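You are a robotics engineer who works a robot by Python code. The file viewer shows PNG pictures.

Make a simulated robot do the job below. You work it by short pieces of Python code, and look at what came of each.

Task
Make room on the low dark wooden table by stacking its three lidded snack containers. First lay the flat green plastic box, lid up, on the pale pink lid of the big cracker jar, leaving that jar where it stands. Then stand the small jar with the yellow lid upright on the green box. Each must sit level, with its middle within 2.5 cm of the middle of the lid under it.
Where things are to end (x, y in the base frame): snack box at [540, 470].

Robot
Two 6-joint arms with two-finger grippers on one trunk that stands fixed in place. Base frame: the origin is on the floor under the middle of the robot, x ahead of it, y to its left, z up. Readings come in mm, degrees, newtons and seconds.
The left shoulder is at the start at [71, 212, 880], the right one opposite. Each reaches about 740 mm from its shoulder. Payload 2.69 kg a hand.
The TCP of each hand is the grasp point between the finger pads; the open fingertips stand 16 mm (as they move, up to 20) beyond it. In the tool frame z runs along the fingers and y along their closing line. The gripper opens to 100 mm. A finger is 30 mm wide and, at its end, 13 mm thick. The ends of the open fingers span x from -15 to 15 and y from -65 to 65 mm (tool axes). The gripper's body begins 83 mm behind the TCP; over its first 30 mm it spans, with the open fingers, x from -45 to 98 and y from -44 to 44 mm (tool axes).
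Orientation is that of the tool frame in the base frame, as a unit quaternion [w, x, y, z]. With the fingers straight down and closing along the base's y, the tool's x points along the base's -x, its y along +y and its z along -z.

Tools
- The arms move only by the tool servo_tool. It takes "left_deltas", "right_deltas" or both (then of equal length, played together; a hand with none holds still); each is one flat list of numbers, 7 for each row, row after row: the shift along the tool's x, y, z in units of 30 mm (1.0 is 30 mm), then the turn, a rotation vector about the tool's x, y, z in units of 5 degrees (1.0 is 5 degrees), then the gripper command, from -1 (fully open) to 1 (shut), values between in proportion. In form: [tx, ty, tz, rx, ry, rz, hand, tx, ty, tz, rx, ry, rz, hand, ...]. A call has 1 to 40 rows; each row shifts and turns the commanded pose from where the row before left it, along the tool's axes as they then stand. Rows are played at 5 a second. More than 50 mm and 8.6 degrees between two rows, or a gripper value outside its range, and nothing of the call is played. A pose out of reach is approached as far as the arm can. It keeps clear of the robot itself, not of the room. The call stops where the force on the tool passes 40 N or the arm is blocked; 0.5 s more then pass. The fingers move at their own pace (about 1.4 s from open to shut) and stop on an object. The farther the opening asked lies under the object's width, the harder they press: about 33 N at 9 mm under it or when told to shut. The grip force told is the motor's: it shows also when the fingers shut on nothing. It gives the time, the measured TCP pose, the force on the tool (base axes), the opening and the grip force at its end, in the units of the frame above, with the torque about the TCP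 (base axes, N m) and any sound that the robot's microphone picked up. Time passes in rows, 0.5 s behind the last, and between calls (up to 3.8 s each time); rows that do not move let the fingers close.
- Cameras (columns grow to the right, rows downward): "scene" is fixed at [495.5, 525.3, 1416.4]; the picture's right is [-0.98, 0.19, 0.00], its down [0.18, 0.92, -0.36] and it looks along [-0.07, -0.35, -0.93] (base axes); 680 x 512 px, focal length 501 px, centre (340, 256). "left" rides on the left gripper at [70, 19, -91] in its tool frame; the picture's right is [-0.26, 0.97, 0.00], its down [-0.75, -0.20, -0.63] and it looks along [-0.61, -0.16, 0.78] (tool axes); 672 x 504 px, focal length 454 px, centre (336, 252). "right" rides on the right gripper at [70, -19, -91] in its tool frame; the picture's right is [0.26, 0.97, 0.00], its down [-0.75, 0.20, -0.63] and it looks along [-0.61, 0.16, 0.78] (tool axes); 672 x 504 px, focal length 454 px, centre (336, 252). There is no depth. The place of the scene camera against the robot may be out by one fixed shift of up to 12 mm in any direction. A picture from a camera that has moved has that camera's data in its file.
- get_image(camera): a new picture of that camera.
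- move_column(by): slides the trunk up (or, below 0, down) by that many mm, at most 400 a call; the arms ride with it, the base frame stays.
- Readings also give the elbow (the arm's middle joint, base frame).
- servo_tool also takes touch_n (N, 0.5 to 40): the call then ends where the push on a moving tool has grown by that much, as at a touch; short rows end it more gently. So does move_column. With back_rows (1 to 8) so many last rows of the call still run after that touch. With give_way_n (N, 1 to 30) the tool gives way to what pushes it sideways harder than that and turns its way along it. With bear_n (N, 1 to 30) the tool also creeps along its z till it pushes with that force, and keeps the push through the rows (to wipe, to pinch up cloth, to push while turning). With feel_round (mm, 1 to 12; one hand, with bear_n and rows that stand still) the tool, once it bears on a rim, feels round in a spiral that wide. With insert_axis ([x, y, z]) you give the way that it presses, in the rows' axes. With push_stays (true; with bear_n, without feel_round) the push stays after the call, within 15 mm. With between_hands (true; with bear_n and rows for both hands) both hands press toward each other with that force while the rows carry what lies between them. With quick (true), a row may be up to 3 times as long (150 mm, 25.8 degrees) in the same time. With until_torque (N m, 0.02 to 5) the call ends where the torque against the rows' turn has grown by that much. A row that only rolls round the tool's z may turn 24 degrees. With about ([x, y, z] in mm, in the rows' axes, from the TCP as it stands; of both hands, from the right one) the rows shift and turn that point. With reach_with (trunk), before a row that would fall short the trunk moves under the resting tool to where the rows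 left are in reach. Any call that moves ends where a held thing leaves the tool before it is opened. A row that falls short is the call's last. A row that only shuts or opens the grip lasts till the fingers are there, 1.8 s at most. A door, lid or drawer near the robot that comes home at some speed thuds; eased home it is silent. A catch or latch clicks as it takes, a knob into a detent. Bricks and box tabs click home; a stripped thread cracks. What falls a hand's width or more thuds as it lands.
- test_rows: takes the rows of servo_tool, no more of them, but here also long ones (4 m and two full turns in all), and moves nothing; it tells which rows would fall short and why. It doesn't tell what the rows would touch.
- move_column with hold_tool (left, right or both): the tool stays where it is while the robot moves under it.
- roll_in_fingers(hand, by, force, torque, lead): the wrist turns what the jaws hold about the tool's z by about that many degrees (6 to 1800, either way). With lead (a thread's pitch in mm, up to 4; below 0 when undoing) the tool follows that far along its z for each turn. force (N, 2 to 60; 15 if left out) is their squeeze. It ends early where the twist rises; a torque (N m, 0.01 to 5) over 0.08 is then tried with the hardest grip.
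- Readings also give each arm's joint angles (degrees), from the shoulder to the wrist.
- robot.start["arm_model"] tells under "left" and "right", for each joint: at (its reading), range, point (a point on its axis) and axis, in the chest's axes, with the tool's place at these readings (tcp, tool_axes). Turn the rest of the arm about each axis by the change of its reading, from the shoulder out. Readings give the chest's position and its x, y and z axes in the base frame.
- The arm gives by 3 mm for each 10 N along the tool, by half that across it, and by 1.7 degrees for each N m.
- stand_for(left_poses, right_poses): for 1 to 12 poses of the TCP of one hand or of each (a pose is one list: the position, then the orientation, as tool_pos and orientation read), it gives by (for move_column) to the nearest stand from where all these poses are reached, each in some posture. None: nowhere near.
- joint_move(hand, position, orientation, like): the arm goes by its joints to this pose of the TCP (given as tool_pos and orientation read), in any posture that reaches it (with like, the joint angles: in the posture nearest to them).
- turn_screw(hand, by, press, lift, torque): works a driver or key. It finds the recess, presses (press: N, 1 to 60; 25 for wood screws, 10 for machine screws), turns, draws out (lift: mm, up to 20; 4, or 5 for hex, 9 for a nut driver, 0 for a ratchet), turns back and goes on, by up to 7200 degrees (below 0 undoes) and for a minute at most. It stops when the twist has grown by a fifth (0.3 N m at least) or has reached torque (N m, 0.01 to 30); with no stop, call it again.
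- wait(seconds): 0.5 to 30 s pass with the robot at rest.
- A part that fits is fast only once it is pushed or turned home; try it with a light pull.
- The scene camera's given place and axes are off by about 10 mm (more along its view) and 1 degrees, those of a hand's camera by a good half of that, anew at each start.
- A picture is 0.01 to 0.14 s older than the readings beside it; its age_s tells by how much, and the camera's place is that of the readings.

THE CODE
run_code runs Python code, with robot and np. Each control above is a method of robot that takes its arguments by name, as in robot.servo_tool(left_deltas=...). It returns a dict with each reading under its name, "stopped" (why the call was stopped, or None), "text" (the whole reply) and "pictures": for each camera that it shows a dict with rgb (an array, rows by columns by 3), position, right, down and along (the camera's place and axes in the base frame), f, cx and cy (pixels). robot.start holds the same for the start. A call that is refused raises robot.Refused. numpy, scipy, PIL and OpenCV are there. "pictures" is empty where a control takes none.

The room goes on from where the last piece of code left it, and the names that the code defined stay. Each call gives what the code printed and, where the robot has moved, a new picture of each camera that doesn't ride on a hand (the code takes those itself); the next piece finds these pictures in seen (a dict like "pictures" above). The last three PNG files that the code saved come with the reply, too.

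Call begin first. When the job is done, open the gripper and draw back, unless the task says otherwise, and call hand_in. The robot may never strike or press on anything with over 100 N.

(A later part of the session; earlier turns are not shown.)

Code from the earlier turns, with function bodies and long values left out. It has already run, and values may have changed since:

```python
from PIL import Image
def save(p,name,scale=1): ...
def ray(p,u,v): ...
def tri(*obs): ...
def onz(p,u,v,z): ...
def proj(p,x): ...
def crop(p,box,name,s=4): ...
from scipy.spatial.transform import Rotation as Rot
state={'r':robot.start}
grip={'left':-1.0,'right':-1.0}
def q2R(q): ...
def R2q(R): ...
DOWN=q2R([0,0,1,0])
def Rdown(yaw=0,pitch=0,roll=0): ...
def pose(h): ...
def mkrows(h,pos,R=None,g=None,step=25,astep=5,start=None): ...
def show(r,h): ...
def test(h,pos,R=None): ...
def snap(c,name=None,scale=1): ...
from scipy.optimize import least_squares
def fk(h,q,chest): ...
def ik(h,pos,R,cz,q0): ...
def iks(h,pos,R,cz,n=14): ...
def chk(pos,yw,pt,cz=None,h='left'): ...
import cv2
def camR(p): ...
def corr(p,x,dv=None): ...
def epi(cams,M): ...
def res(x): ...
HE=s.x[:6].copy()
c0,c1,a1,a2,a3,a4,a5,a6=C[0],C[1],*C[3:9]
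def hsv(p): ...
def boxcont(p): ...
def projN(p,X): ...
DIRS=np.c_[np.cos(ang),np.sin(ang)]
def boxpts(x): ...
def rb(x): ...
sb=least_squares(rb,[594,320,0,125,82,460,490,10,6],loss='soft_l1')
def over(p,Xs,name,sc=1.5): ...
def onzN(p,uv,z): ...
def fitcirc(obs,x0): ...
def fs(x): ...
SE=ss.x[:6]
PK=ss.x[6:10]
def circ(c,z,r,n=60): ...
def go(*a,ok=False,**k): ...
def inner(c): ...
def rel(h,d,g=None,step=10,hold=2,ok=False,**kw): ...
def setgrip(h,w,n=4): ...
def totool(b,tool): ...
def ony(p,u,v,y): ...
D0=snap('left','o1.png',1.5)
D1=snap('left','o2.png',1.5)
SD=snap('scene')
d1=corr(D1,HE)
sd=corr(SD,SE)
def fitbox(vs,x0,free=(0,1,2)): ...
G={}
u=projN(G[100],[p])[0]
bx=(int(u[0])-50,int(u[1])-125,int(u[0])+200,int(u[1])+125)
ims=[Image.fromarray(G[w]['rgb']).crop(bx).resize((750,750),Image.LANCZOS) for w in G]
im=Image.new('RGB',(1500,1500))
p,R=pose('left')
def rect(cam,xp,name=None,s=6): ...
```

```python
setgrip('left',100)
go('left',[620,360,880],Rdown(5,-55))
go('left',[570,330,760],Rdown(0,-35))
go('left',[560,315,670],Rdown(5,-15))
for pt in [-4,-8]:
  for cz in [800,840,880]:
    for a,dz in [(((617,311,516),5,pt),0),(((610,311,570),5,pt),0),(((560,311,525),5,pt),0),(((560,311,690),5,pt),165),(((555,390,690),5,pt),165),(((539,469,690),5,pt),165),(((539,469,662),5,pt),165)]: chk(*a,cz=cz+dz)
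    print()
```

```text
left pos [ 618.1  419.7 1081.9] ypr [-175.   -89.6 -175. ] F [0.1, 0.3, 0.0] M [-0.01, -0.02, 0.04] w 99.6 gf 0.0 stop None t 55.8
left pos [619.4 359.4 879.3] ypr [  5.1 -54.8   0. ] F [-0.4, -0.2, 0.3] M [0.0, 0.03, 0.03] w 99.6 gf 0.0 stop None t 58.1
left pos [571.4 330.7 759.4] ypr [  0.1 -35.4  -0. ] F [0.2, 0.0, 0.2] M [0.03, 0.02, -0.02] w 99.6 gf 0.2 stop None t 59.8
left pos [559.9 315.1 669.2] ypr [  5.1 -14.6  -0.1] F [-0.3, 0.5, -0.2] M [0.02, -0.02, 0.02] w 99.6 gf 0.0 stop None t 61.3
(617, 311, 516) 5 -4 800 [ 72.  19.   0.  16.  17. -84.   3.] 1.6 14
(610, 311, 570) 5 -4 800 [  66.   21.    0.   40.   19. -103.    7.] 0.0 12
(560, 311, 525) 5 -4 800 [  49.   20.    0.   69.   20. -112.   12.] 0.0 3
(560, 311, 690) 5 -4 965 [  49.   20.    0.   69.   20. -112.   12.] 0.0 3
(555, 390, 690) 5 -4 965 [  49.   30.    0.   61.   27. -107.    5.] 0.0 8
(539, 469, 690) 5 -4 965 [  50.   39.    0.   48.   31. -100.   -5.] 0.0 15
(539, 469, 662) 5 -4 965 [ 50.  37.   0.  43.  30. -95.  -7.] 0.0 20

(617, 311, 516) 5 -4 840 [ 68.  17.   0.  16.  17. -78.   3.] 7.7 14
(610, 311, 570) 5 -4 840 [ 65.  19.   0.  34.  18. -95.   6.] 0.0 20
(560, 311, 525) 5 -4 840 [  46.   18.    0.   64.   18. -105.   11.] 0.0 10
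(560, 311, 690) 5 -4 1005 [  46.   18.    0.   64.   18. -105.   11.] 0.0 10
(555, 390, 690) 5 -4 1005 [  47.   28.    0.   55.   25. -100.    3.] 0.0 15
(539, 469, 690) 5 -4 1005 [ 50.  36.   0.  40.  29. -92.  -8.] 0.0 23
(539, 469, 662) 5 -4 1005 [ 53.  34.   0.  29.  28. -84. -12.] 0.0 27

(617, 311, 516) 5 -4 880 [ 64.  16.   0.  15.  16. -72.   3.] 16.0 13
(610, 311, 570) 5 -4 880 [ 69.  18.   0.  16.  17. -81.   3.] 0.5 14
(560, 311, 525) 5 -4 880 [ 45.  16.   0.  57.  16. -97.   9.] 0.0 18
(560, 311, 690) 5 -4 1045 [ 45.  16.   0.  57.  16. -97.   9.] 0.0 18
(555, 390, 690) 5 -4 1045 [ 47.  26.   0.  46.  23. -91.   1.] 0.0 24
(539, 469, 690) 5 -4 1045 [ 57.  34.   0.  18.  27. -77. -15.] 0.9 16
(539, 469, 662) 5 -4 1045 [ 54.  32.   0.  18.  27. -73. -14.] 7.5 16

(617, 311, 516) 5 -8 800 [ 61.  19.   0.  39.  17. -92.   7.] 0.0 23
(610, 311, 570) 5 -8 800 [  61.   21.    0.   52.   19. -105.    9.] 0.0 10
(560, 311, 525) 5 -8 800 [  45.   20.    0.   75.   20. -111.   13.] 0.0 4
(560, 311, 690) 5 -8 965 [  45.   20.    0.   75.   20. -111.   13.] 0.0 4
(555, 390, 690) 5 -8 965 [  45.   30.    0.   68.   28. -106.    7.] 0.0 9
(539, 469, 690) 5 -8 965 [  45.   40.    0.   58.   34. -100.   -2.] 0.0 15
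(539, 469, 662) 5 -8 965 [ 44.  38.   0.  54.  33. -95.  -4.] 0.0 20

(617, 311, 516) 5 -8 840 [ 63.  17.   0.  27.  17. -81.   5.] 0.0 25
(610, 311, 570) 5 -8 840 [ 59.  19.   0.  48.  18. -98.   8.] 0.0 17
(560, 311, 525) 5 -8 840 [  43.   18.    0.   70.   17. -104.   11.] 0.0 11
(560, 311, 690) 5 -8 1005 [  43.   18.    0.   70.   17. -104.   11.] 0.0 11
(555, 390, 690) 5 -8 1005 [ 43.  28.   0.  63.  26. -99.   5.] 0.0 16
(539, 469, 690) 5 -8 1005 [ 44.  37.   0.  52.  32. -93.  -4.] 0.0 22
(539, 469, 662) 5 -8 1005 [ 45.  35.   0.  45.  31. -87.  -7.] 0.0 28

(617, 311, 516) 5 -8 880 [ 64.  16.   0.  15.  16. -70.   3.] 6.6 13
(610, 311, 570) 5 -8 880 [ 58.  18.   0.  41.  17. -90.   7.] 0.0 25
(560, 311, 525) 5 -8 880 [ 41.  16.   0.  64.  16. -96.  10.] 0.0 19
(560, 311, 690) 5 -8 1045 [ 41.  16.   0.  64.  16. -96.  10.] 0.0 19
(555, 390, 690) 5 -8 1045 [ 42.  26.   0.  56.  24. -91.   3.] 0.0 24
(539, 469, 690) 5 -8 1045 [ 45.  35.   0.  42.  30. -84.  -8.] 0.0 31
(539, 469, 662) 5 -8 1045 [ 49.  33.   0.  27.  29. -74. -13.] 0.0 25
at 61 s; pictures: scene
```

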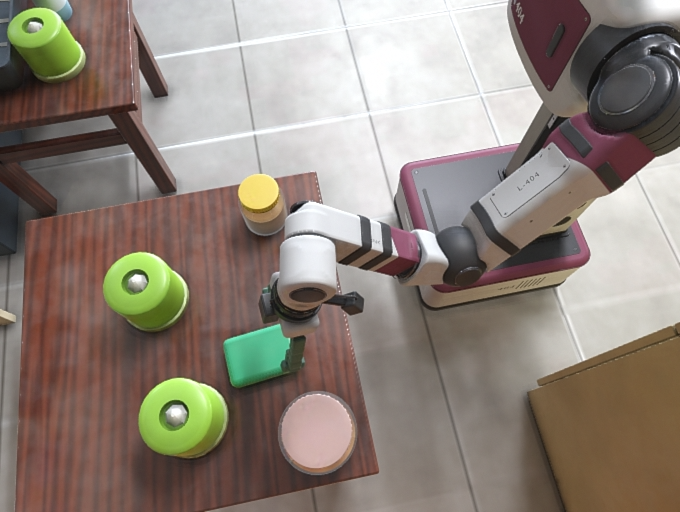

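```python
r=robot.move_column(by=-105);state['r']=r;show(r,'left');print(r['chest position'])
go('left',[616.5,311.8,550],Rdown(5.4,-8),step=10,hold=2)
E1=snap('left');e1=corr(E1,HE)
BX=np.array([616.7,311.8,5.6,125.4,84.3,484,515,10.5,6.5])
over(e1,[boxpts(BX)],'o1.png')
def boxedges(b,z=510):
    c=inner(boxcont(b)+.5);X=onzN(b,c,z);p,R=b['tool']
    yaw=(R*DOWN.inv()).as_euler('ZYX')[0];X=Rot.from_euler('z',-yaw).apply(X-p)
    for x0 in range(-40,60,20):
        mm=(np.abs(X[:,0]-x0)<4)
        if mm.any(): print(x0,X[mm,1].min().round(1),X[mm,1].max().round(1))
    print('far',X[:,0].max().round(1))
boxedges(e1)
```

```text
left pos [559.2 314.5 565. ] ypr [  5.1 -14.7  -0.1] F [-0.3, -0.4, 0.4] M [0.02, -0.02, -0.01] w 99.6 gf 0.0 stop None t 63.1
[-0.2, 1.2, 826.1]
left pos [617.9 311.8 547.6] ypr [ 5.1 -8.  -0.4] F [0.1, 0.6, 0.1] M [0.0, 0.01, 0.0] w 99.6 gf 0.0 stop None t 65.0
-40 -41.8 41.3
-20 -41.7 40.2
0 -41.7 39.2
20 -41.5 39.5
40 -41.4 38.2
far 63.8
at 65 s; pictures: scene, o1.png
```

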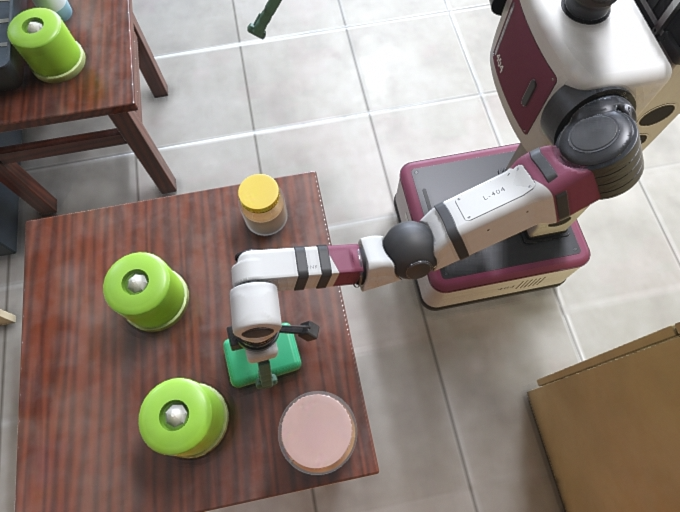

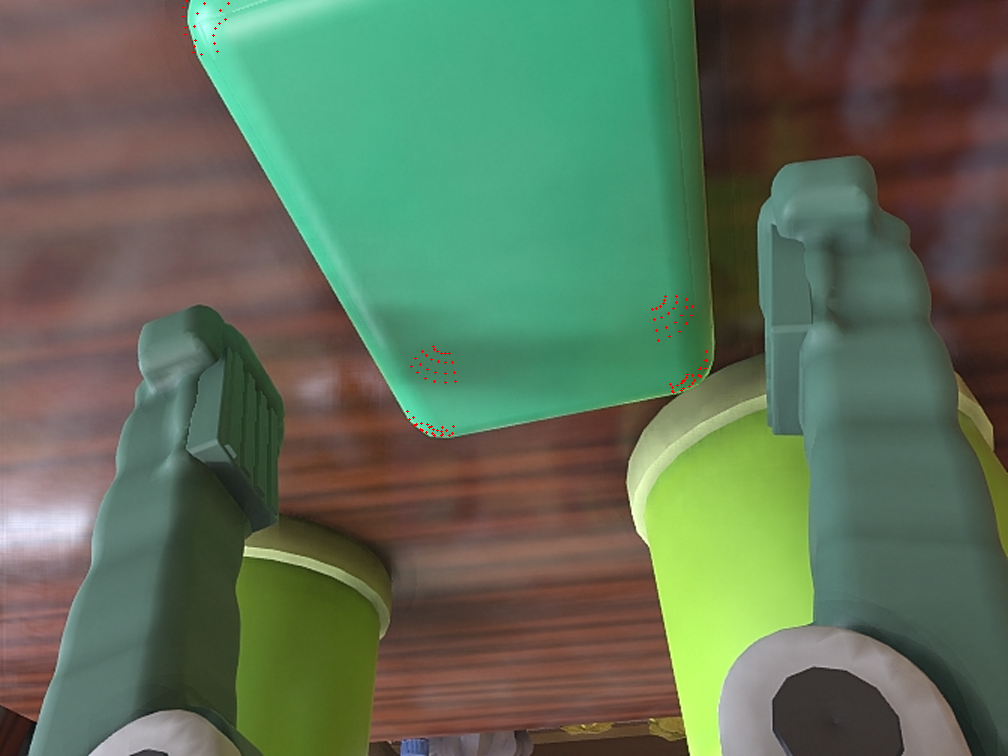

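```python
go('left',[617,311.5,516],Rdown(5.4,-8),step=6,hold=2,touch_n=4,ok=True)
r=setgrip('left',91)
if r['left_finger_force']<5: r=setgrip('left',87.5)
if r['left_finger_force']<5: r=setgrip('left',84)
E2=snap('left','o1.png',1.5)
```

```text
left pos [616.5 311.7 517.8] ypr [ 5.5 -8.2  0.3] F [-0.5, -0.4, 1.1] M [0.01, 0.0, 0.0] w 99.6 gf 0.1 stop None t 66.8
left pos [616.1 312.7 517.8] ypr [ 5.5 -8.1  0.3] F [0.7, -0.6, 0.1] M [0.0, 0.0, 0.0] w 92.0 gf 3.4 stop None t 68.2
left pos [616.3 312.6 517.7] ypr [ 5.5 -8.1  0.3] F [0.2, 0.1, 0.4] M [-0.01, 0.0, -0.06] w 92.0 gf 11.1 stop None t 69.6
at 70 s; pictures: scene, o1.png
```

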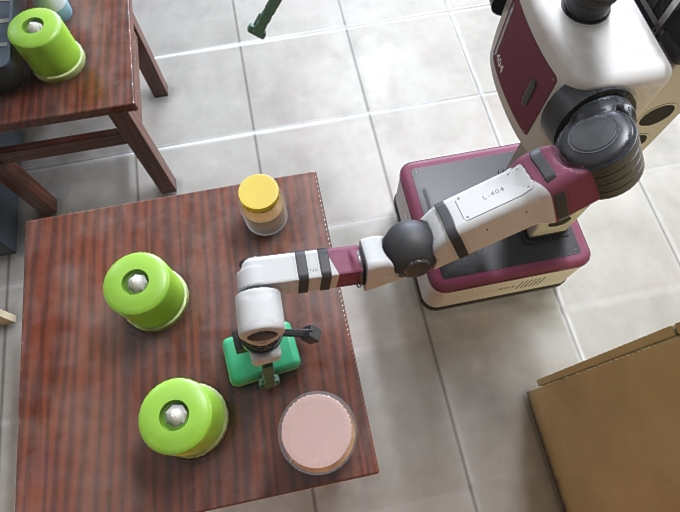

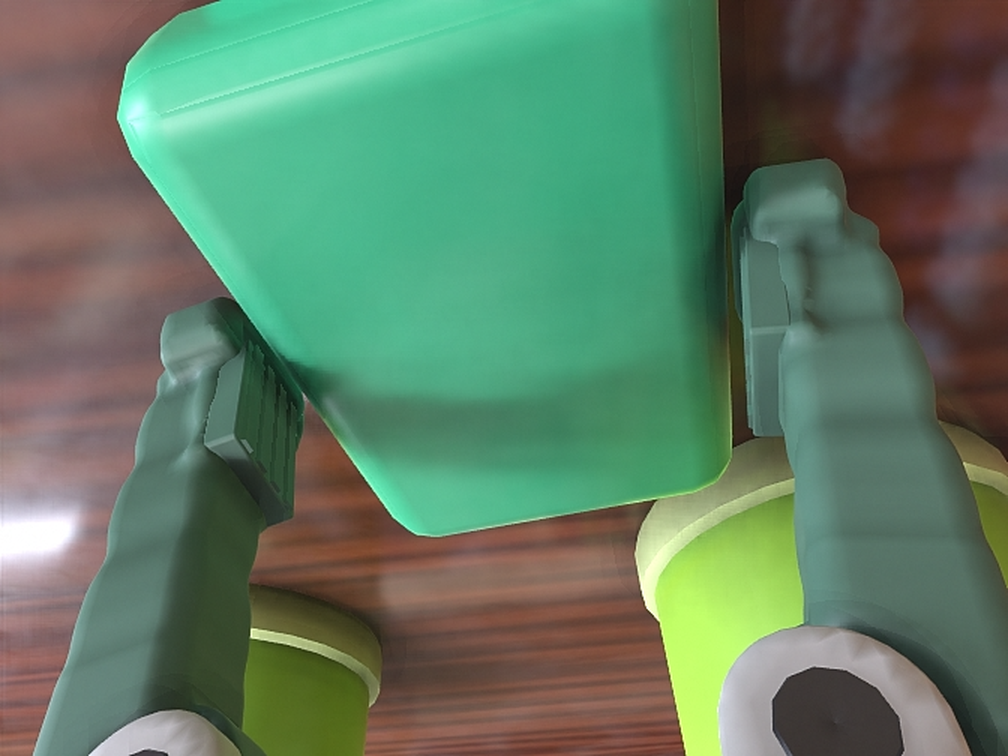

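```python
def slip(ref,name=None):
    b=snap('left',name,1.5)
    d=(boxcont(b)@DIRS.T).max(0)-(boxcont(ref)@DIRS.T).max(0)
    print('slip px max',np.abs(d).max().round(1),'mean',np.abs(d).mean().round(2));return b
RG=E2['tool'][1]
rel('left',[0,0,7],step=2,hold=4);slip(E2)
go('left',[555,305,525],RG,step=6,hold=4);slip(E2)
r=robot.wait(seconds=20);state['r']=r;show(r,'left');print(r['left_mean force']);slip(E2,'o1.png');
```

```text
left pos [615.7 311.2 525.1] ypr [ 5.5 -8.1  0.3] F [-0.8, -0.2, -0.2] M [-0.02, 0.0, 0.02] w 92.0 gf 11.8 stop None t 71.3
slip px max 1.0 mean 0.11
left pos [554.9 304.3 523.7] ypr [ 5.5 -8.1  0.3] F [0.5, 0.2, -0.5] M [0.03, -0.02, 0.01] w 92.0 gf 11.2 stop None t 74.4
slip px max 9.7 mean 2.25
left pos [554.9 304.4 523.7] ypr [ 5.5 -8.1  0.3] F [0.5, 0.5, 0.1] M [0.01, 0.04, 0.0] w 92.0 gf 10.7 stop None t 94.4
[0.01, -0.03, -0.5]
slip px max 8.7 mean 2.29
at 94 s; pictures: scene, o1.png
```

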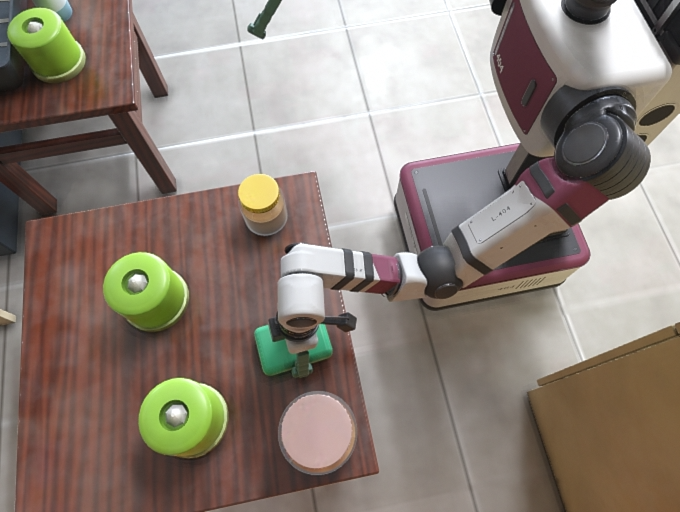

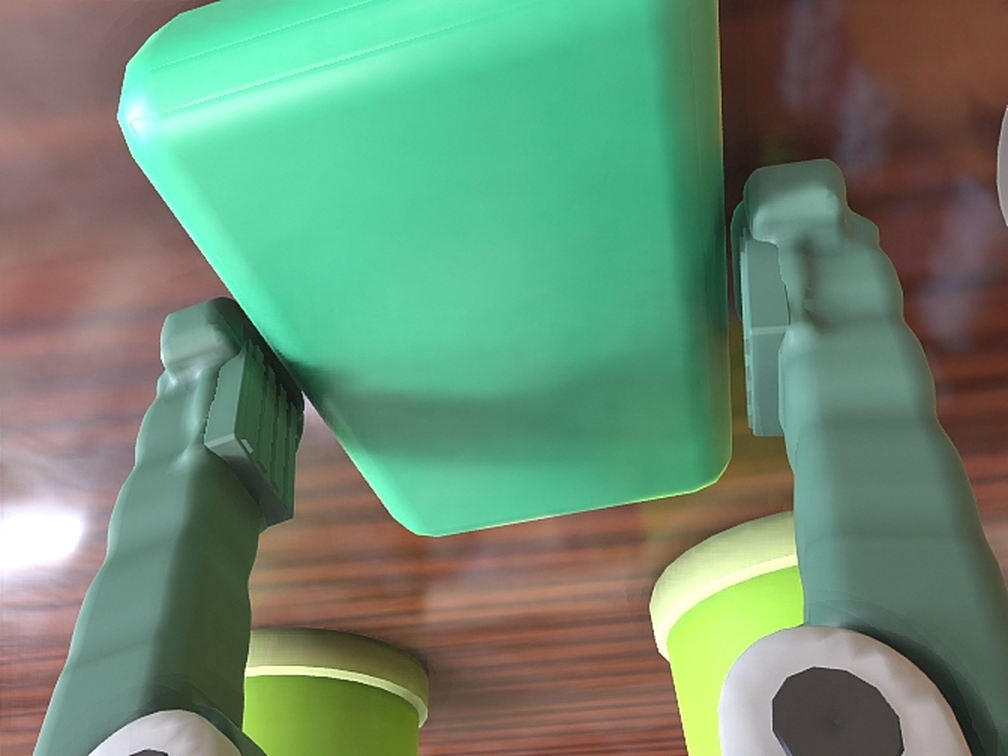

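```python
p,R=pose('left');g=grip['left']
def row(d): return list(R.inv().apply(d)/30)+[0,0,0,g]
seq=[(0,0,14),(0,0,0),(0,0,-14),(0,0,0),(0,-15,0),(0,0,0),(0,15,0),(0,0,0),(12,0,0),(-12,0,0)]*3+[(0,0,0)]*2
r=robot.servo_tool(left_deltas=[float(x) for d in seq for x in row(d)]);state['r']=r;show(r,'left')
E3=snap('left')
Image.fromarray(((E3['rgb'].astype(int)+E2['rgb'])//2).astype(np.uint8)).resize((1008,756)).save('o1.png')
for cz,a in [(996,((555,305,694),5.5,-8)),(996,((545,390,690),3,-8)),(996,((539,469,685),0,-8)),(996,((539,469,660),0,-8))]: chk(*a,cz=cz)
```

```text
left pos [556.5 306.  522. ] ypr [ 5.5 -8.1  0.3] F [0.1, -0.3, -0.3] M [-0.01, 0.05, -0.02] w 92.0 gf 10.9 stop None t 100.9
(555, 305, 694) 5.5 -8 996 [  43.   17.    0.   74.   17. -108.   13.] 0.0 7
(545, 390, 690) 3 -8 996 [  41.   29.    0.   69.   27. -103.    5.] 0.0 12
(539, 469, 685) 0 -8 996 [ 44.  38.   0.  52.  33. -94. -10.] 0.0 21
(539, 469, 660) 0 -8 996 [ 45.  36.   0.  46.  32. -88. -12.] 0.0 27
at 101 s; pictures: scene, o1.png
```

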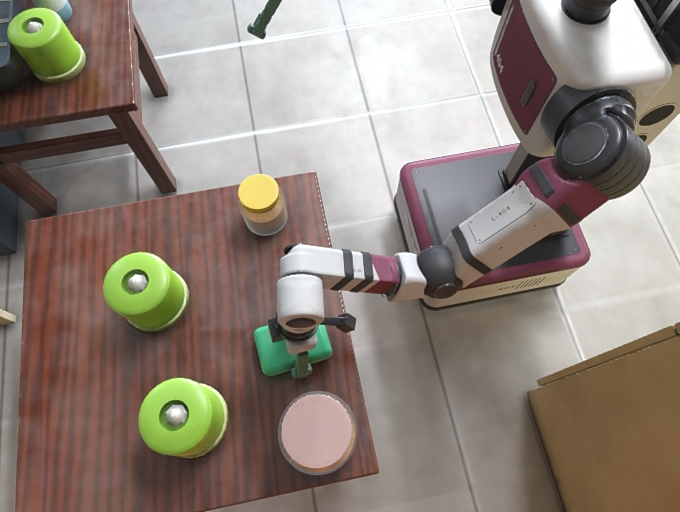

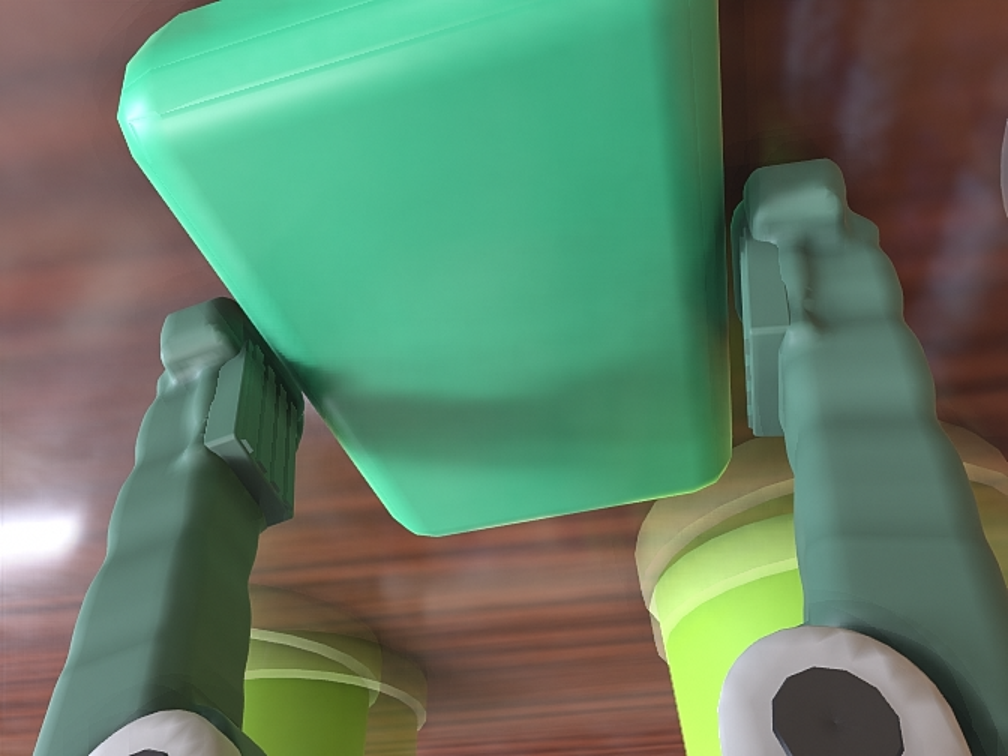

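```python
r=robot.move_column(by=166,touch_n=15);state['r']=r;show(r,'left');print(r['chest position'])
assert r['left_width']>90 and r['left_finger_force']>7 and not r['stopped']
go('left',[539,469,686],RG,step=8,hold=2)
E4=snap('left','o1.png',1.5)
SS=corr(snap('scene'),SE)
p,R=pose('left')
bx=BX.copy();bx[0:2]=p[:2]+(BX[:2]-E2['tool'][0][:2]);bx[5:7]+=p[2]-E2['tool'][0][2]
over(SS,[boxpts(bx),circ(PK,PK[2],PK[3])],'o2.png',2)
```

```text
left pos [557.1 305.4 689.1] ypr [ 5.5 -8.1  0.3] F [-0.4, -0.5, -1.5] M [-0.04, -0.02, 0.02] w 92.0 gf 11.3 stop None t 111.7
[0.3, 0.5, 991.1]
left pos [538.4 467.1 685.2] ypr [ 5.5 -8.1  0.3] F [0.2, 0.1, -1.0] M [-0.03, 0.02, 0.01] w 92.0 gf 10.9 stop None t 116.4
at 116 s; pictures: scene, o1.png, o2.png
```

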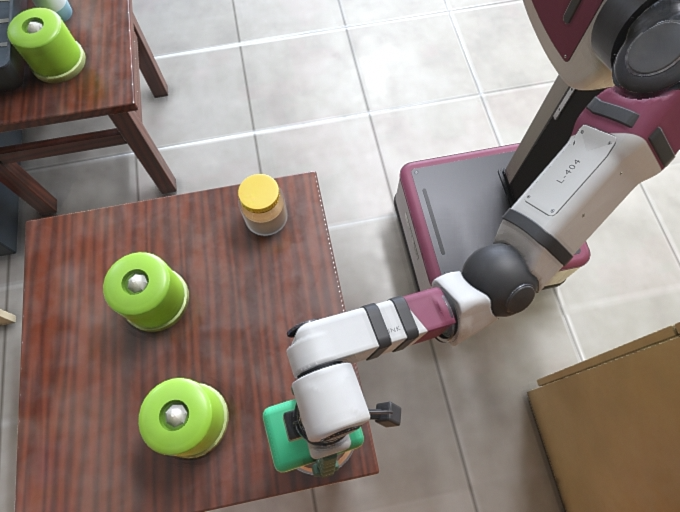

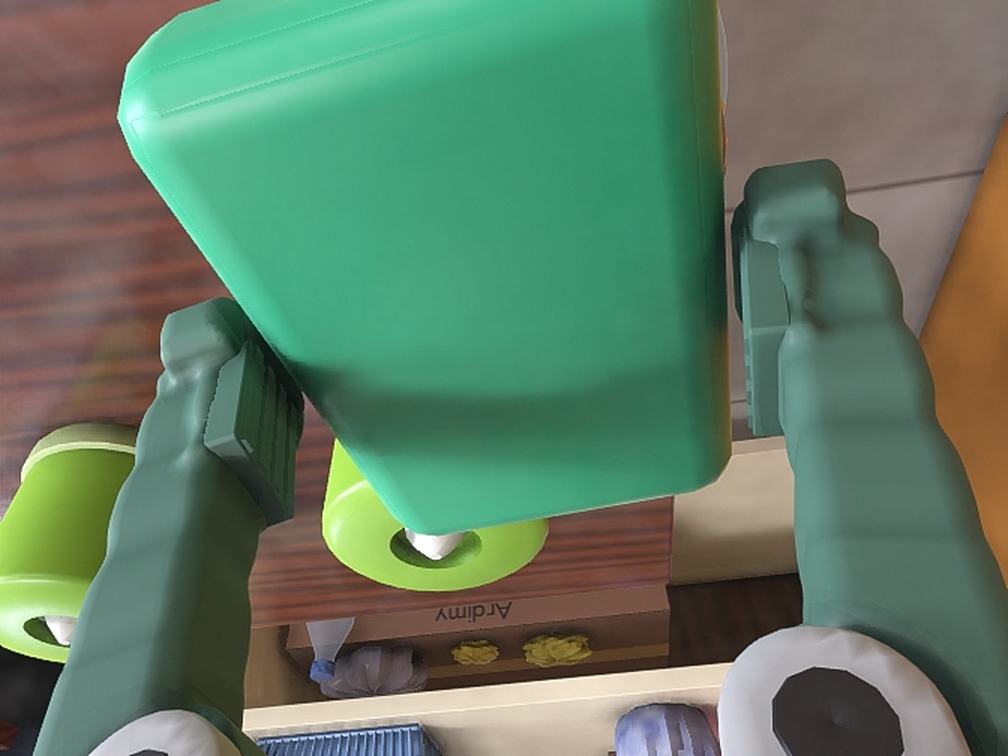

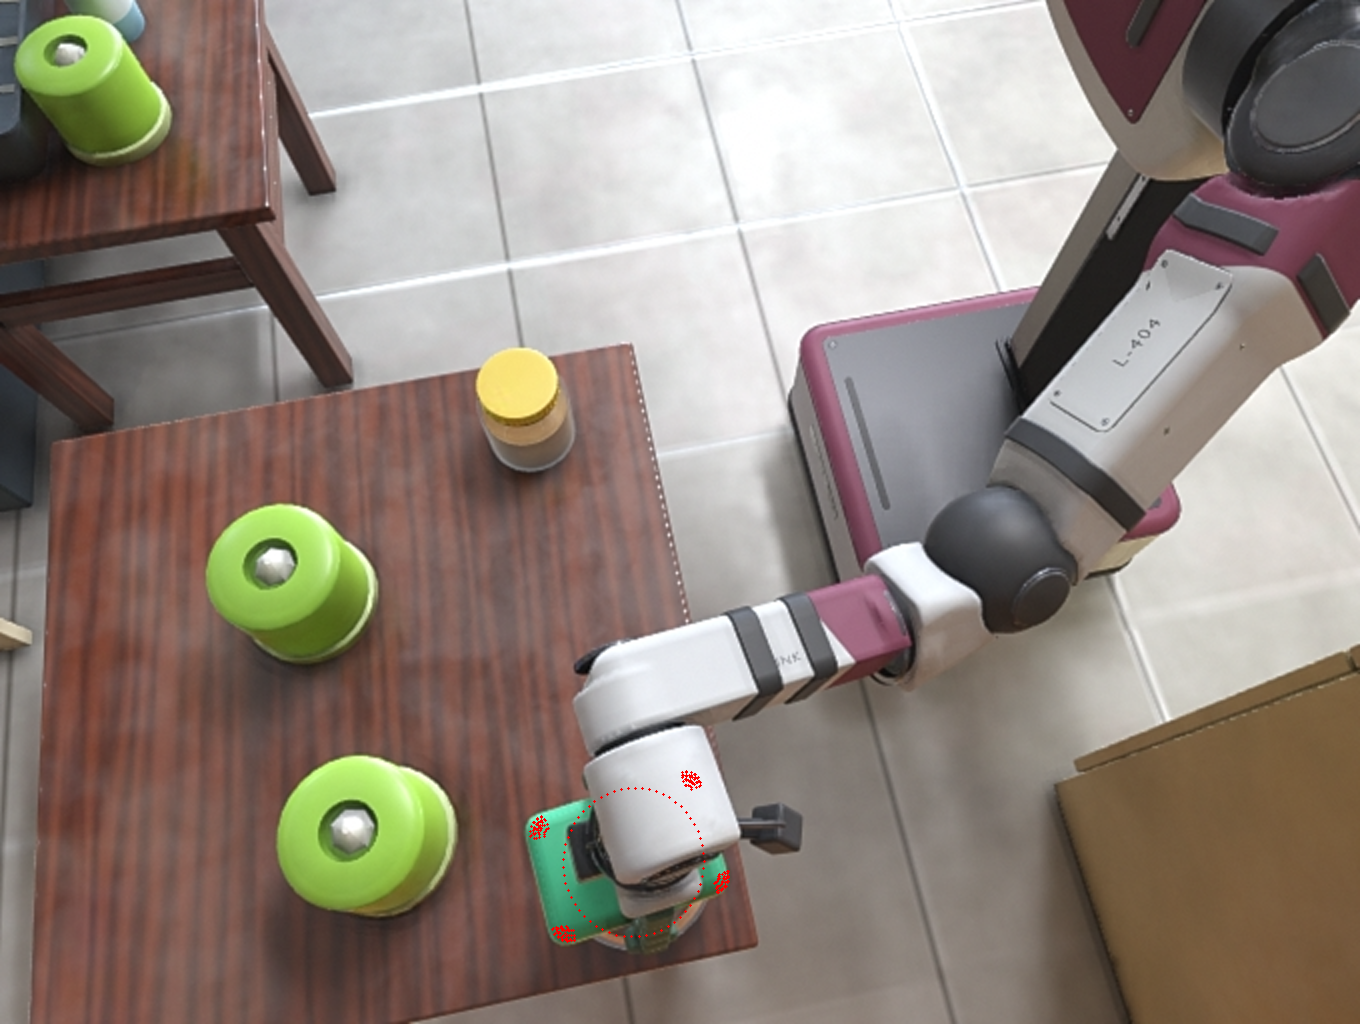

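```python
go('left',[537.5,469,673],RG,step=4,hold=1,touch_n=3,ok=True)
r=go('left',[537.5,469,659],RG,step=1.2,touch_n=2.5,ok=True)
r=robot.wait(seconds=1);state['r']=r;show(r,'left');print(r['left_mean force'])
E5=snap('left','o1.png',1.5)
```

```text
left pos [537.9 469.1 673.1] ypr [ 5.5 -8.1  0.3] F [-0.1, 0.1, 0.1] M [-0.04, -0.04, 0.0] w 92.0 gf 10.2 stop None t 117.6
left pos [537.  470.1 667.7] ypr [ 5.5 -8.1  0.3] F [0.2, -0.8, 1.3] M [0.03, 0.02, 0.01] w 92.0 gf 11.4 stop stopped in row 8 (left hand): the force on the tool changed by as much as was asked; the commanded pose now lies on the row's line, as far along as the tool got t 119.7
left pos [537.  470.2 667.7] ypr [ 5.5 -8.1  0.3] F [-0.1, -0.6, -0.1] M [-0.02, -0.02, -0.03] w 92.0 gf 10.9 stop None t 120.7
[-0.03, -0.08, 0.51]
at 121 s; pictures: scene, o1.png
```

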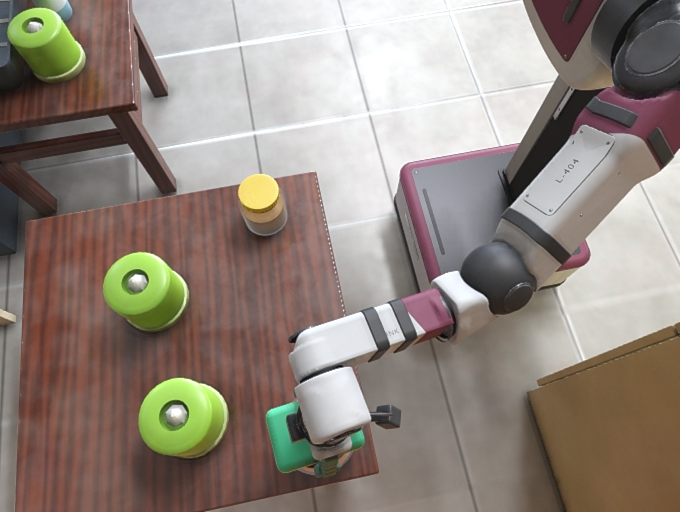

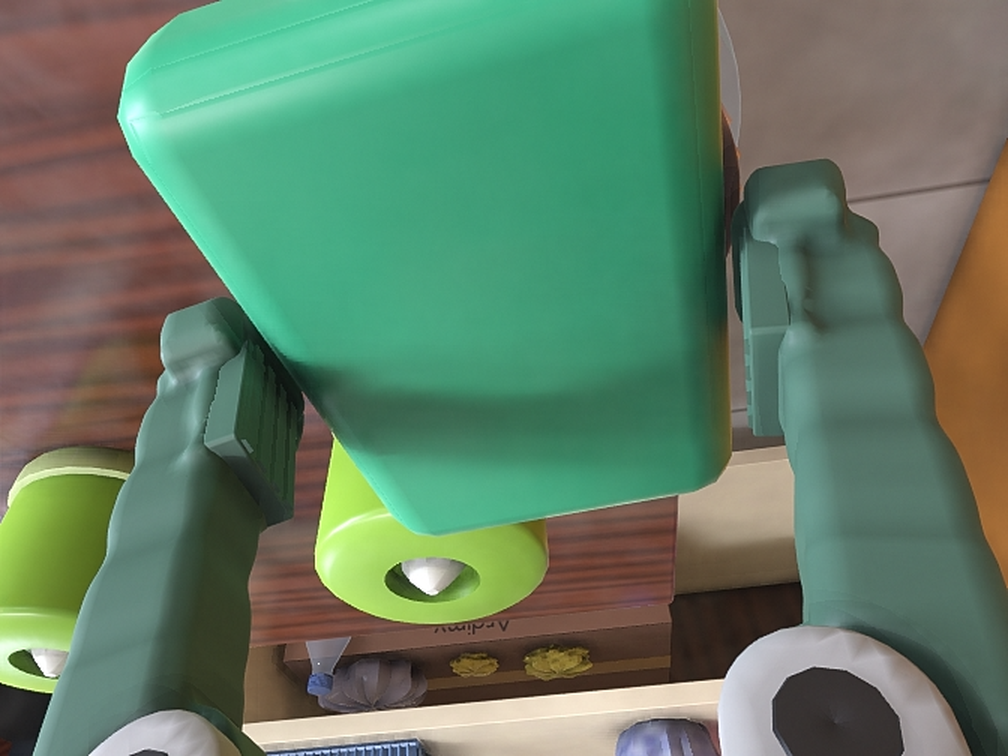

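```python
setgrip('left',100)
rel('left',[0,0,30],step=5,hold=0)
go('left',[525,465,735],Rdown(5,-12),step=10)
go('left',[430,400,740],Rdown(22,-25),step=15,hold=2)
F1=snap('left','o1.png',1.5)
SS=corr(snap('scene'),SE);crop(SS,(230,350,410,510),'o2.png',5)
```

```text
left pos [537.1 470.2 667.5] ypr [ 5.5 -8.1  0.3] F [0.0, 0.0, -0.3] M [-0.01, -0.04, 0.02] w 100.1 gf 0.1 stop None t 121.8
left pos [536.9 468.5 698. ] ypr [ 5.5 -8.1  0.3] F [0.4, -0.6, -0.1] M [0.02, 0.04, 0.01] w 100.1 gf 0.2 stop None t 123.4
left pos [525.8 465.  735.2] ypr [  5.  -11.7   0.3] F [-0.4, 0.0, -0.4] M [-0.02, -0.01, 0.0] w 100.1 gf 0.0 stop None t 124.7
left pos [429.8 401.7 738.8] ypr [ 22.2 -24.9  -0.4] F [-1.0, -0.2, -0.7] M [0.0, 0.0, 0.03] w 100.1 gf 0.1 stop None t 126.9
at 127 s; pictures: scene, o1.png, o2.png
```

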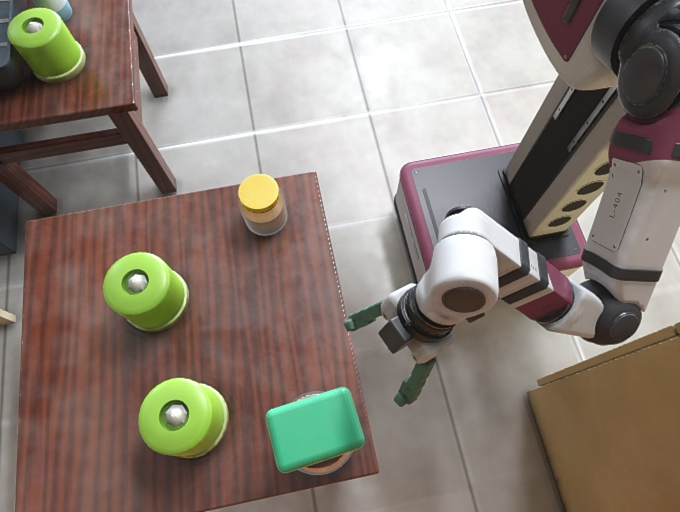

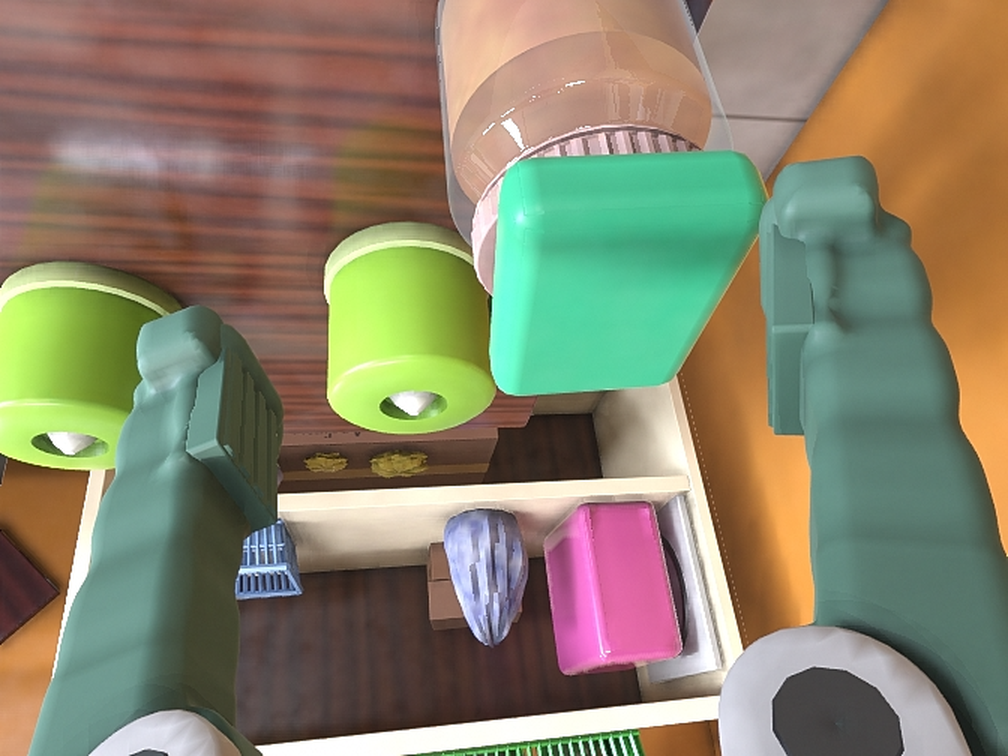

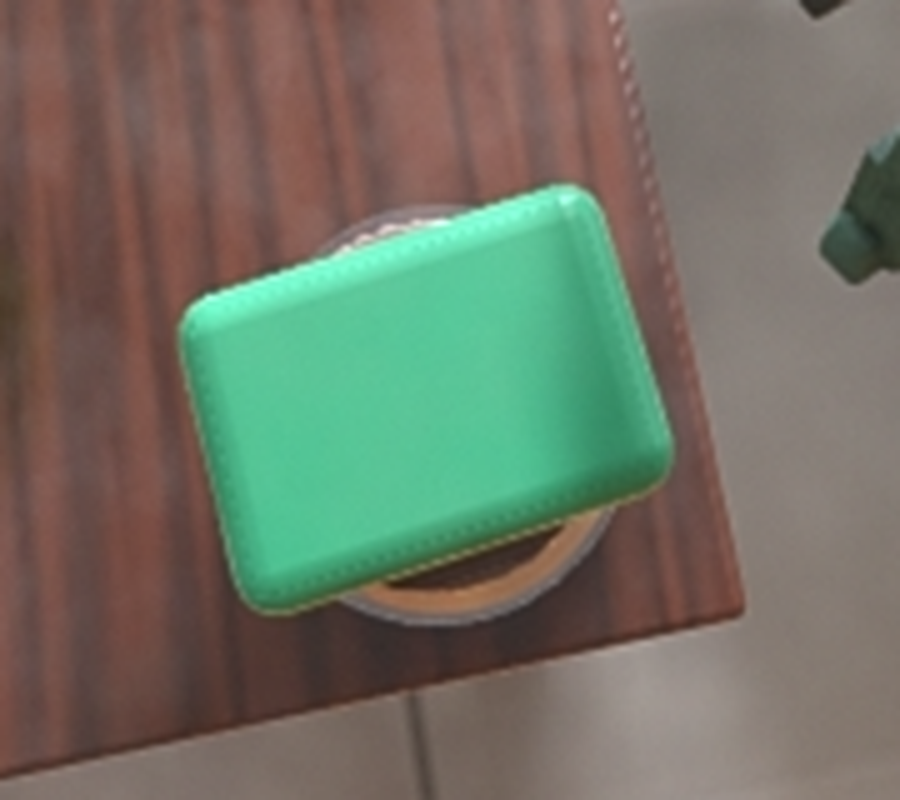

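```python
f1=corr(F1,HE)
bx=BX.copy();bx[:2]=[539,469];bx[5:7]+=150
fitbox([f1],bx);fitbox([SS],bx);BX2=fitbox([f1,SS],bx)
prof=[(593.5,37.5),(579,37.5),(572,38),(562,43.5),(490,43.5),(483,39)]
def overcrop(p,Xs,box,name,sc=5):
    im=np.array(Image.fromarray(p['rgb']).crop(box).resize(((box[2]-box[0])*sc,(box[3]-box[1])*sc),Image.LANCZOS))
    for X in Xs:
        for u in (projN(p,X)-box[:2])*sc: cv2.circle(im,(int(u[0]),int(u[1])),1,(255,0,0),-1)
    Image.fromarray(im).save(name)
overcrop(a4,[circ((568.7,29),z,r_,90) for z,r_ in prof],(180,150,330,340),'o1.png')
for yw,pt in [(-25,-8),(-25,-12),(-25,-16),(-10,-12),(-40,-12)]:
  for cz in [860,900,940]:
    chk((569,28.5,580),yw,pt,cz)
```

```text
[537.4 466.1   5.7 125.4  84.3 634.  665.   10.5   6.5] [0.58]
[539.5 466.9   5.7 125.4  84.3 634.  665.   10.5   6.5] [0.24]
[537.9 466.3   5.9 125.4  84.3 634.  665.   10.5   6.5] [0.7  0.81]
(569, 28.5, 580) -25 -8 860 [  60.  -14.    0.   53.   -0. -101.    2.] 0.0 9
(569, 28.5, 580) -25 -8 900 [ 58. -15.   0.  47.  -1. -94.   2.] 0.0 8
(569, 28.5, 580) -25 -8 940 [ 58. -15.   0.  38.  -1. -84.   2.] 0.0 8
(569, 28.5, 580) -25 -12 860 [  56.  -15.    0.   60.   -3. -101.    1.] 0.0 8
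(569, 28.5, 580) -25 -12 900 [ 54. -16.   0.  55.  -4. -93.   0.] 0.0 7
(569, 28.5, 580) -25 -12 940 [ 53. -16.   0.  47.  -4. -84.   0.] 0.0 7
(569, 28.5, 580) -25 -16 860 [ 52. -17.   0.  66.  -5. -99.  -1.] 0.0 6
(569, 28.5, 580) -25 -16 900 [ 50. -17.   0.  61.  -6. -92.  -1.] 0.0 6
(569, 28.5, 580) -25 -16 940 [ 48. -17.   0.  54.  -6. -83.  -1.] 0.0 6
(569, 28.5, 580) -10 -12 860 [  56.  -17.    0.   59.   -7. -100.   16.] 0.0 6
(569, 28.5, 580) -10 -12 900 [ 54. -17.   0.  53.  -8. -92.  16.] 0.0 6
(569, 28.5, 580) -10 -12 940 [ 53. -17.   0.  45.  -8. -84.  16.] 0.0 6
(569, 28.5, 580) -40 -12 860 [  57.  -14.    0.   60.    2. -101.  -14.] 0.0 9
(569, 28.5, 580) -40 -12 900 [ 54. -14.   0.  55.   1. -94. -15.] 0.0 9
(569, 28.5, 580) -40 -12 940 [ 53. -14.   0.  46.   1. -85. -15.] 0.0 9
at 127 s; pictures: o1.png
```

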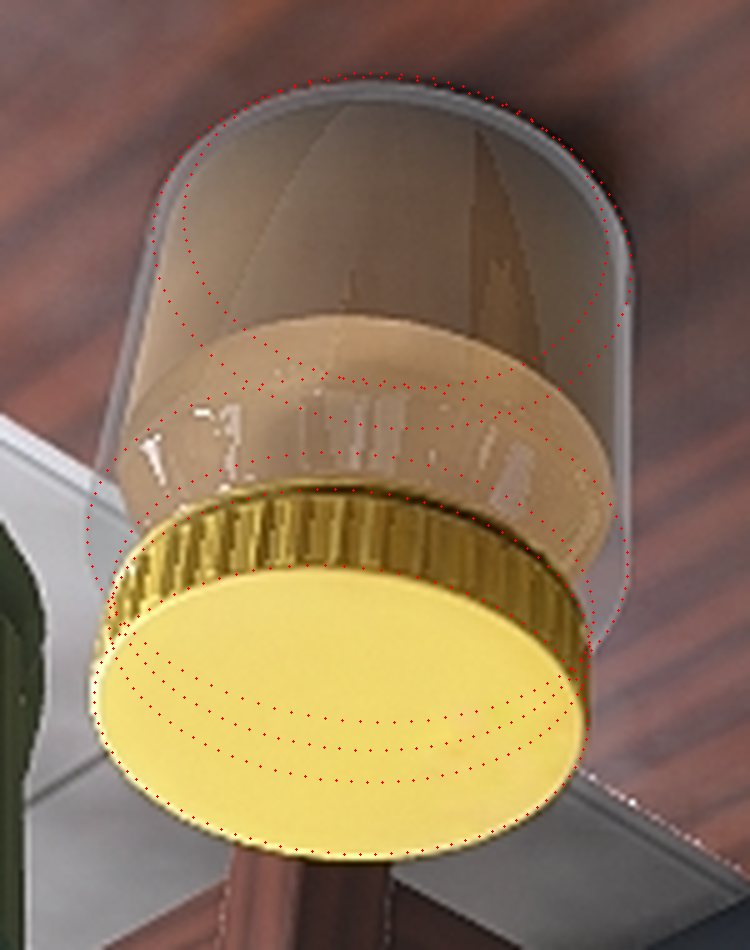

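```python
go('left',[480,330,720],Rdown(5,-22))
go('left',[530,200,700],Rdown(-10,-15))
go('left',[530,70,700],Rdown(-25,-10),hold=2)
J0=snap('left');j0=corr(J0,HE)
over(j0,[circ((569,28.5),z,r_,90) for z,r_ in prof],'o1.png')
go('left',[562,32,720],Rdown(-25,-10))
r=robot.move_column(by=-85);state['r']=r;show(r,'left');print(r['chest position'])
J1=snap('left');j1=corr(J1,HE)
over(j1,[circ((569,28.5),z,r_,90) for z,r_ in prof],'o2.png')
```

```text
left pos [478. 327. 721.] ypr [  4.7 -22.    0.4] F [-0.1, -0.2, -0.6] M [-0.01, -0.05, -0.01] w 100.1 gf 0.0 stop None t 128.3
left pos [528.6 203.2 698.9] ypr [ -9.8 -15.   -0.2] F [-0.1, 0.3, -0.2] M [-0.01, -0.02, 0.02] w 100.1 gf 0.1 stop None t 130.6
left pos [533.   82.2 702.9] ypr [-23.8 -10.7   0.3] F [0.3, 0.0, -0.1] M [0.0, -0.04, -0.01] w 100.1 gf 0.0 stop None t 132.2
   !! left hand out of reach, approached as far as the arm can: row 6 (row 6: the arm would meet the robot's body; short by 13.0 mm and 1.0 degrees)
Traceback (most recent call last):
  File "code38", line 4, in <module>
    go('left',[530,70,700],Rdown(-25,-10),hold=2)
    ~~^^^^^^^^^^^^^^^^^^^^^^^^^^^^^^^^^^^^^^^^^^^
  File "code17", line 7, in go
    if not ok and (r['stopped'] or 'out of reach' in r['text']): raise RuntimeError(r['text'])
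                                                                 ^^^^^^^^^^^^^^^^^^^^^^^^^^^^^
RuntimeError: time_s: 132.2
left_tool_pos: [533.0, 82.2, 702.9]
left_orientation: [0.092, 0.205, 0.974, -0.017]
left_ft_force: [0.3, 0.0, -0.1]
left_moment: [0.0, -0.04, -0.01]
left_width: 100.1
left_finger_force: 0.0
left_joint angles: [45.1, -14.2, 0.0, 79.0, -5.7, -110.9, -5.1]
left_elbow: [275.6, 114.8, 802.3]
left hand out of reach, approached as far as the arm can: row 6 (row 6: the arm would meet the robot's body; short by 13.0 mm and 1.0 degrees)
right_tool_pos: [499.9, -318.2, 860.2]
right_orientation: [0.299, 0.124, 0.945, -0.04]
right_ft_force: [0.5, 0.2, 0.1]
right_moment: [0.0, -0.01, -0.01]
right_width: 100.0
right_finger_force: 0.1
right_joint angles: [38.4, 53.7, 0.0, 109.8, -135.0, 108.9, -143.7]
right_elbow: [246.6, -421.8, 888.1]
left joints allow a turn about the tool's z of: [160.0, -170.0]
trunk travel left (down, up): [-548.0, 392.0]
chest position: [0.3, 0.5, 991.1]
chest axes: [[1.0, -0.0001, -0.0002], [0.0001, 1.0, 0.0], [0.0002, 0.0, 1.0]]
at 132 s; pictures: scene
```

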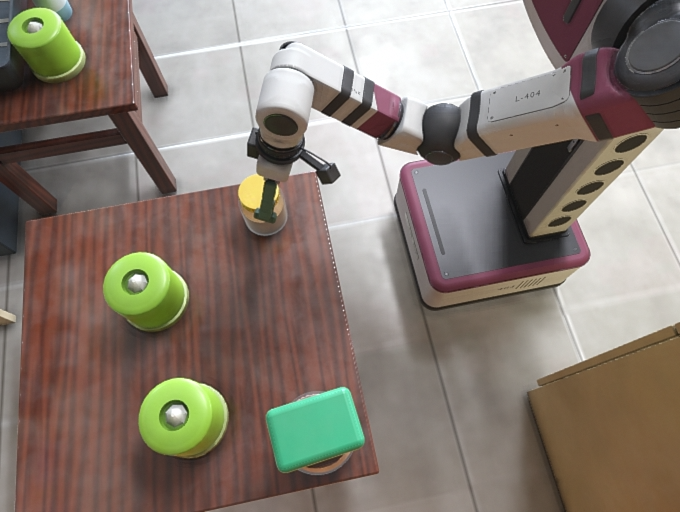

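```python
J0=snap('left');j0=corr(J0,HE)
over(j0,[circ((569,28.5),z,r_,90) for z,r_ in prof],'o1.png')
for yw,pt in [(-25,-10),(-25,-6),(-40,-8),(-55,-10),(-25,-3)]:
    print(yw,pt);
    chk((569,28.5,700),yw,pt);chk((569,28.5,660),yw,pt)
    rows=mkrows('left',[569,28.5,700],Rdown(yw,pt))+mkrows('left',[569,28.5,655],Rdown(yw,pt),start=(np.array([569,28.5,700]),Rdown(yw,pt)))
    print(robot.test_rows(left_deltas=rows)['text'])
```

```text
-25 -10
(569, 28.5, 700) -25 -10 991.1 [ 57. -15.   0.  56.  -2. -99.   1.] 0.0 8
(569, 28.5, 660) -25 -10 991.1 [ 55. -15.   0.  49.  -3. -91.   1.] 0.0 8
left hand would fall short: row 1, 2, 3, 4, 5 (row 1: the arm would meet the robot's body; short by 20.0 mm and 0.0 degrees; the last pose is in reach with the trunk moved by -50.0 mm; with reach_with the robot looks for a place from which the rows are in reach)
-25 -6
(569, 28.5, 700) -25 -6 991.1 [ 62. -14.   0.  48.   1. -99.   2.] 0.0 9
(569, 28.5, 660) -25 -6 991.1 [ 61. -14.   0.  40.   0. -91.   2.] 0.0 9
every row is in reach
-40 -8
(569, 28.5, 700) -40 -8 991.1 [  60.  -14.    0.   52.    2. -100.  -13.] 0.0 9
(569, 28.5, 660) -40 -8 991.1 [ 58. -14.   0.  45.   2. -91. -14.] 0.0 9
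every row is in reach
-55 -10
(569, 28.5, 700) -55 -10 991.1 [  59.  -12.    0.   54.    6. -100.  -28.] 0.0 11
(569, 28.5, 660) -55 -10 991.1 [ 57. -13.   0.  47.   5. -92. -30.] 0.0 10
every row is in reach
-25 -3
(569, 28.5, 700) -25 -3 991.1 [ 66. -13.   0.  41.   3. -98.   3.] 0.0 10
(569, 28.5, 660) -25 -3 991.1 [ 66. -13.   0.  31.   3. -88.   3.] 0.0 10
every row is in reach
at 132 s; pictures: scene, o1.png
```

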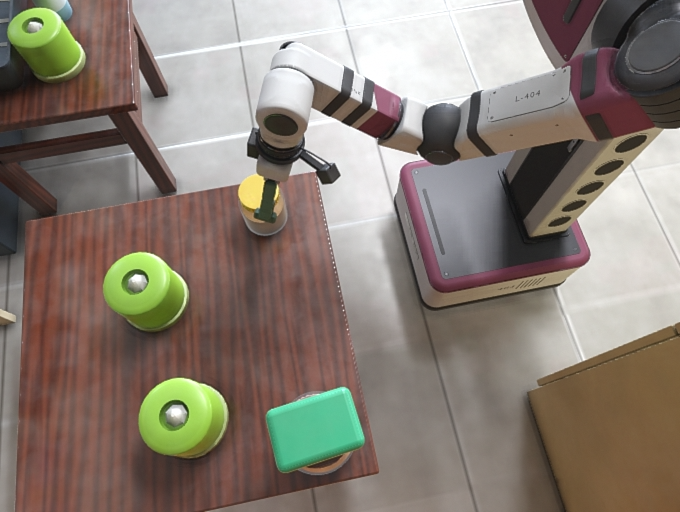

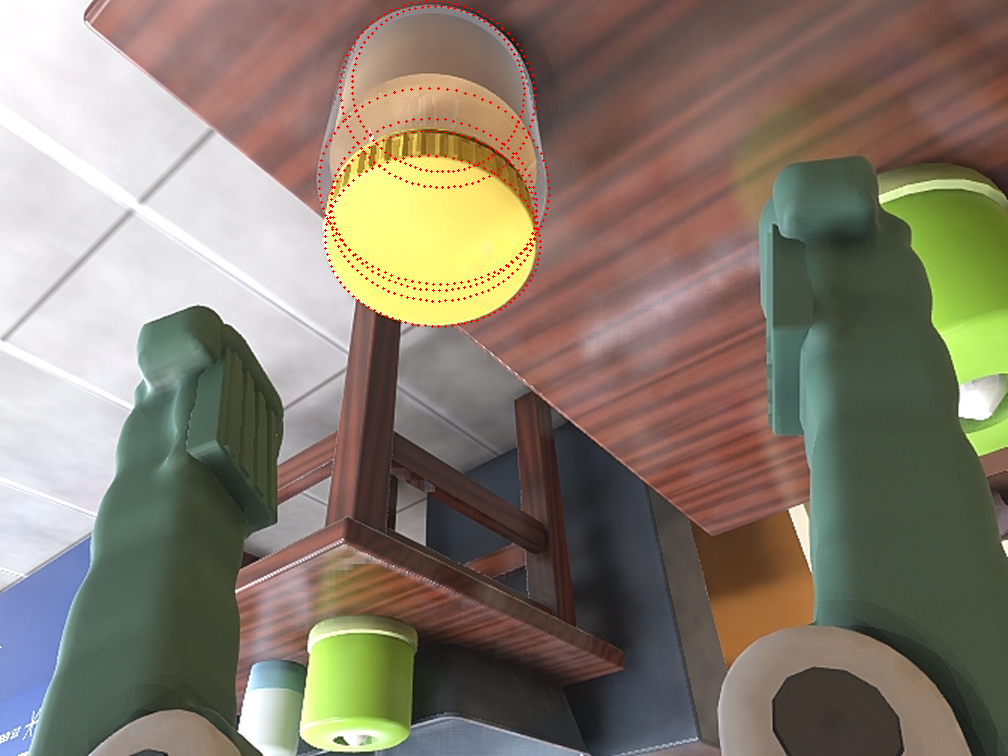

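```python
RJ=Rdown(-30,-4)
go('left',[568,29,712],RJ,step=15)
r=robot.move_column(by=-90);state['r']=r;show(r,'left');print(r['chest position'])
J1=snap('left');j1=corr(J1,HE)
over(j1,[circ((569,28.5),z,r_,90) for z,r_ in prof],'o1.png')
test('left',[569,28.5,568],RJ)
```

```text
left pos [569.   28.4 710.1] ypr [-29.8  -4.    0.2] F [-0.7, 0.0, 0.4] M [-0.01, -0.01, 0.02] w 100.1 gf 0.1 stop None t 133.7
left pos [567.4  28.  619.6] ypr [-29.8  -4.    0. ] F [0.6, -0.6, 0.6] M [-0.02, 0.0, -0.01] w 100.1 gf 0.0 stop None t 135.3
[0.3, -0.4, 899.6]
every row is in reach
at 135 s; pictures: scene, o1.png
```

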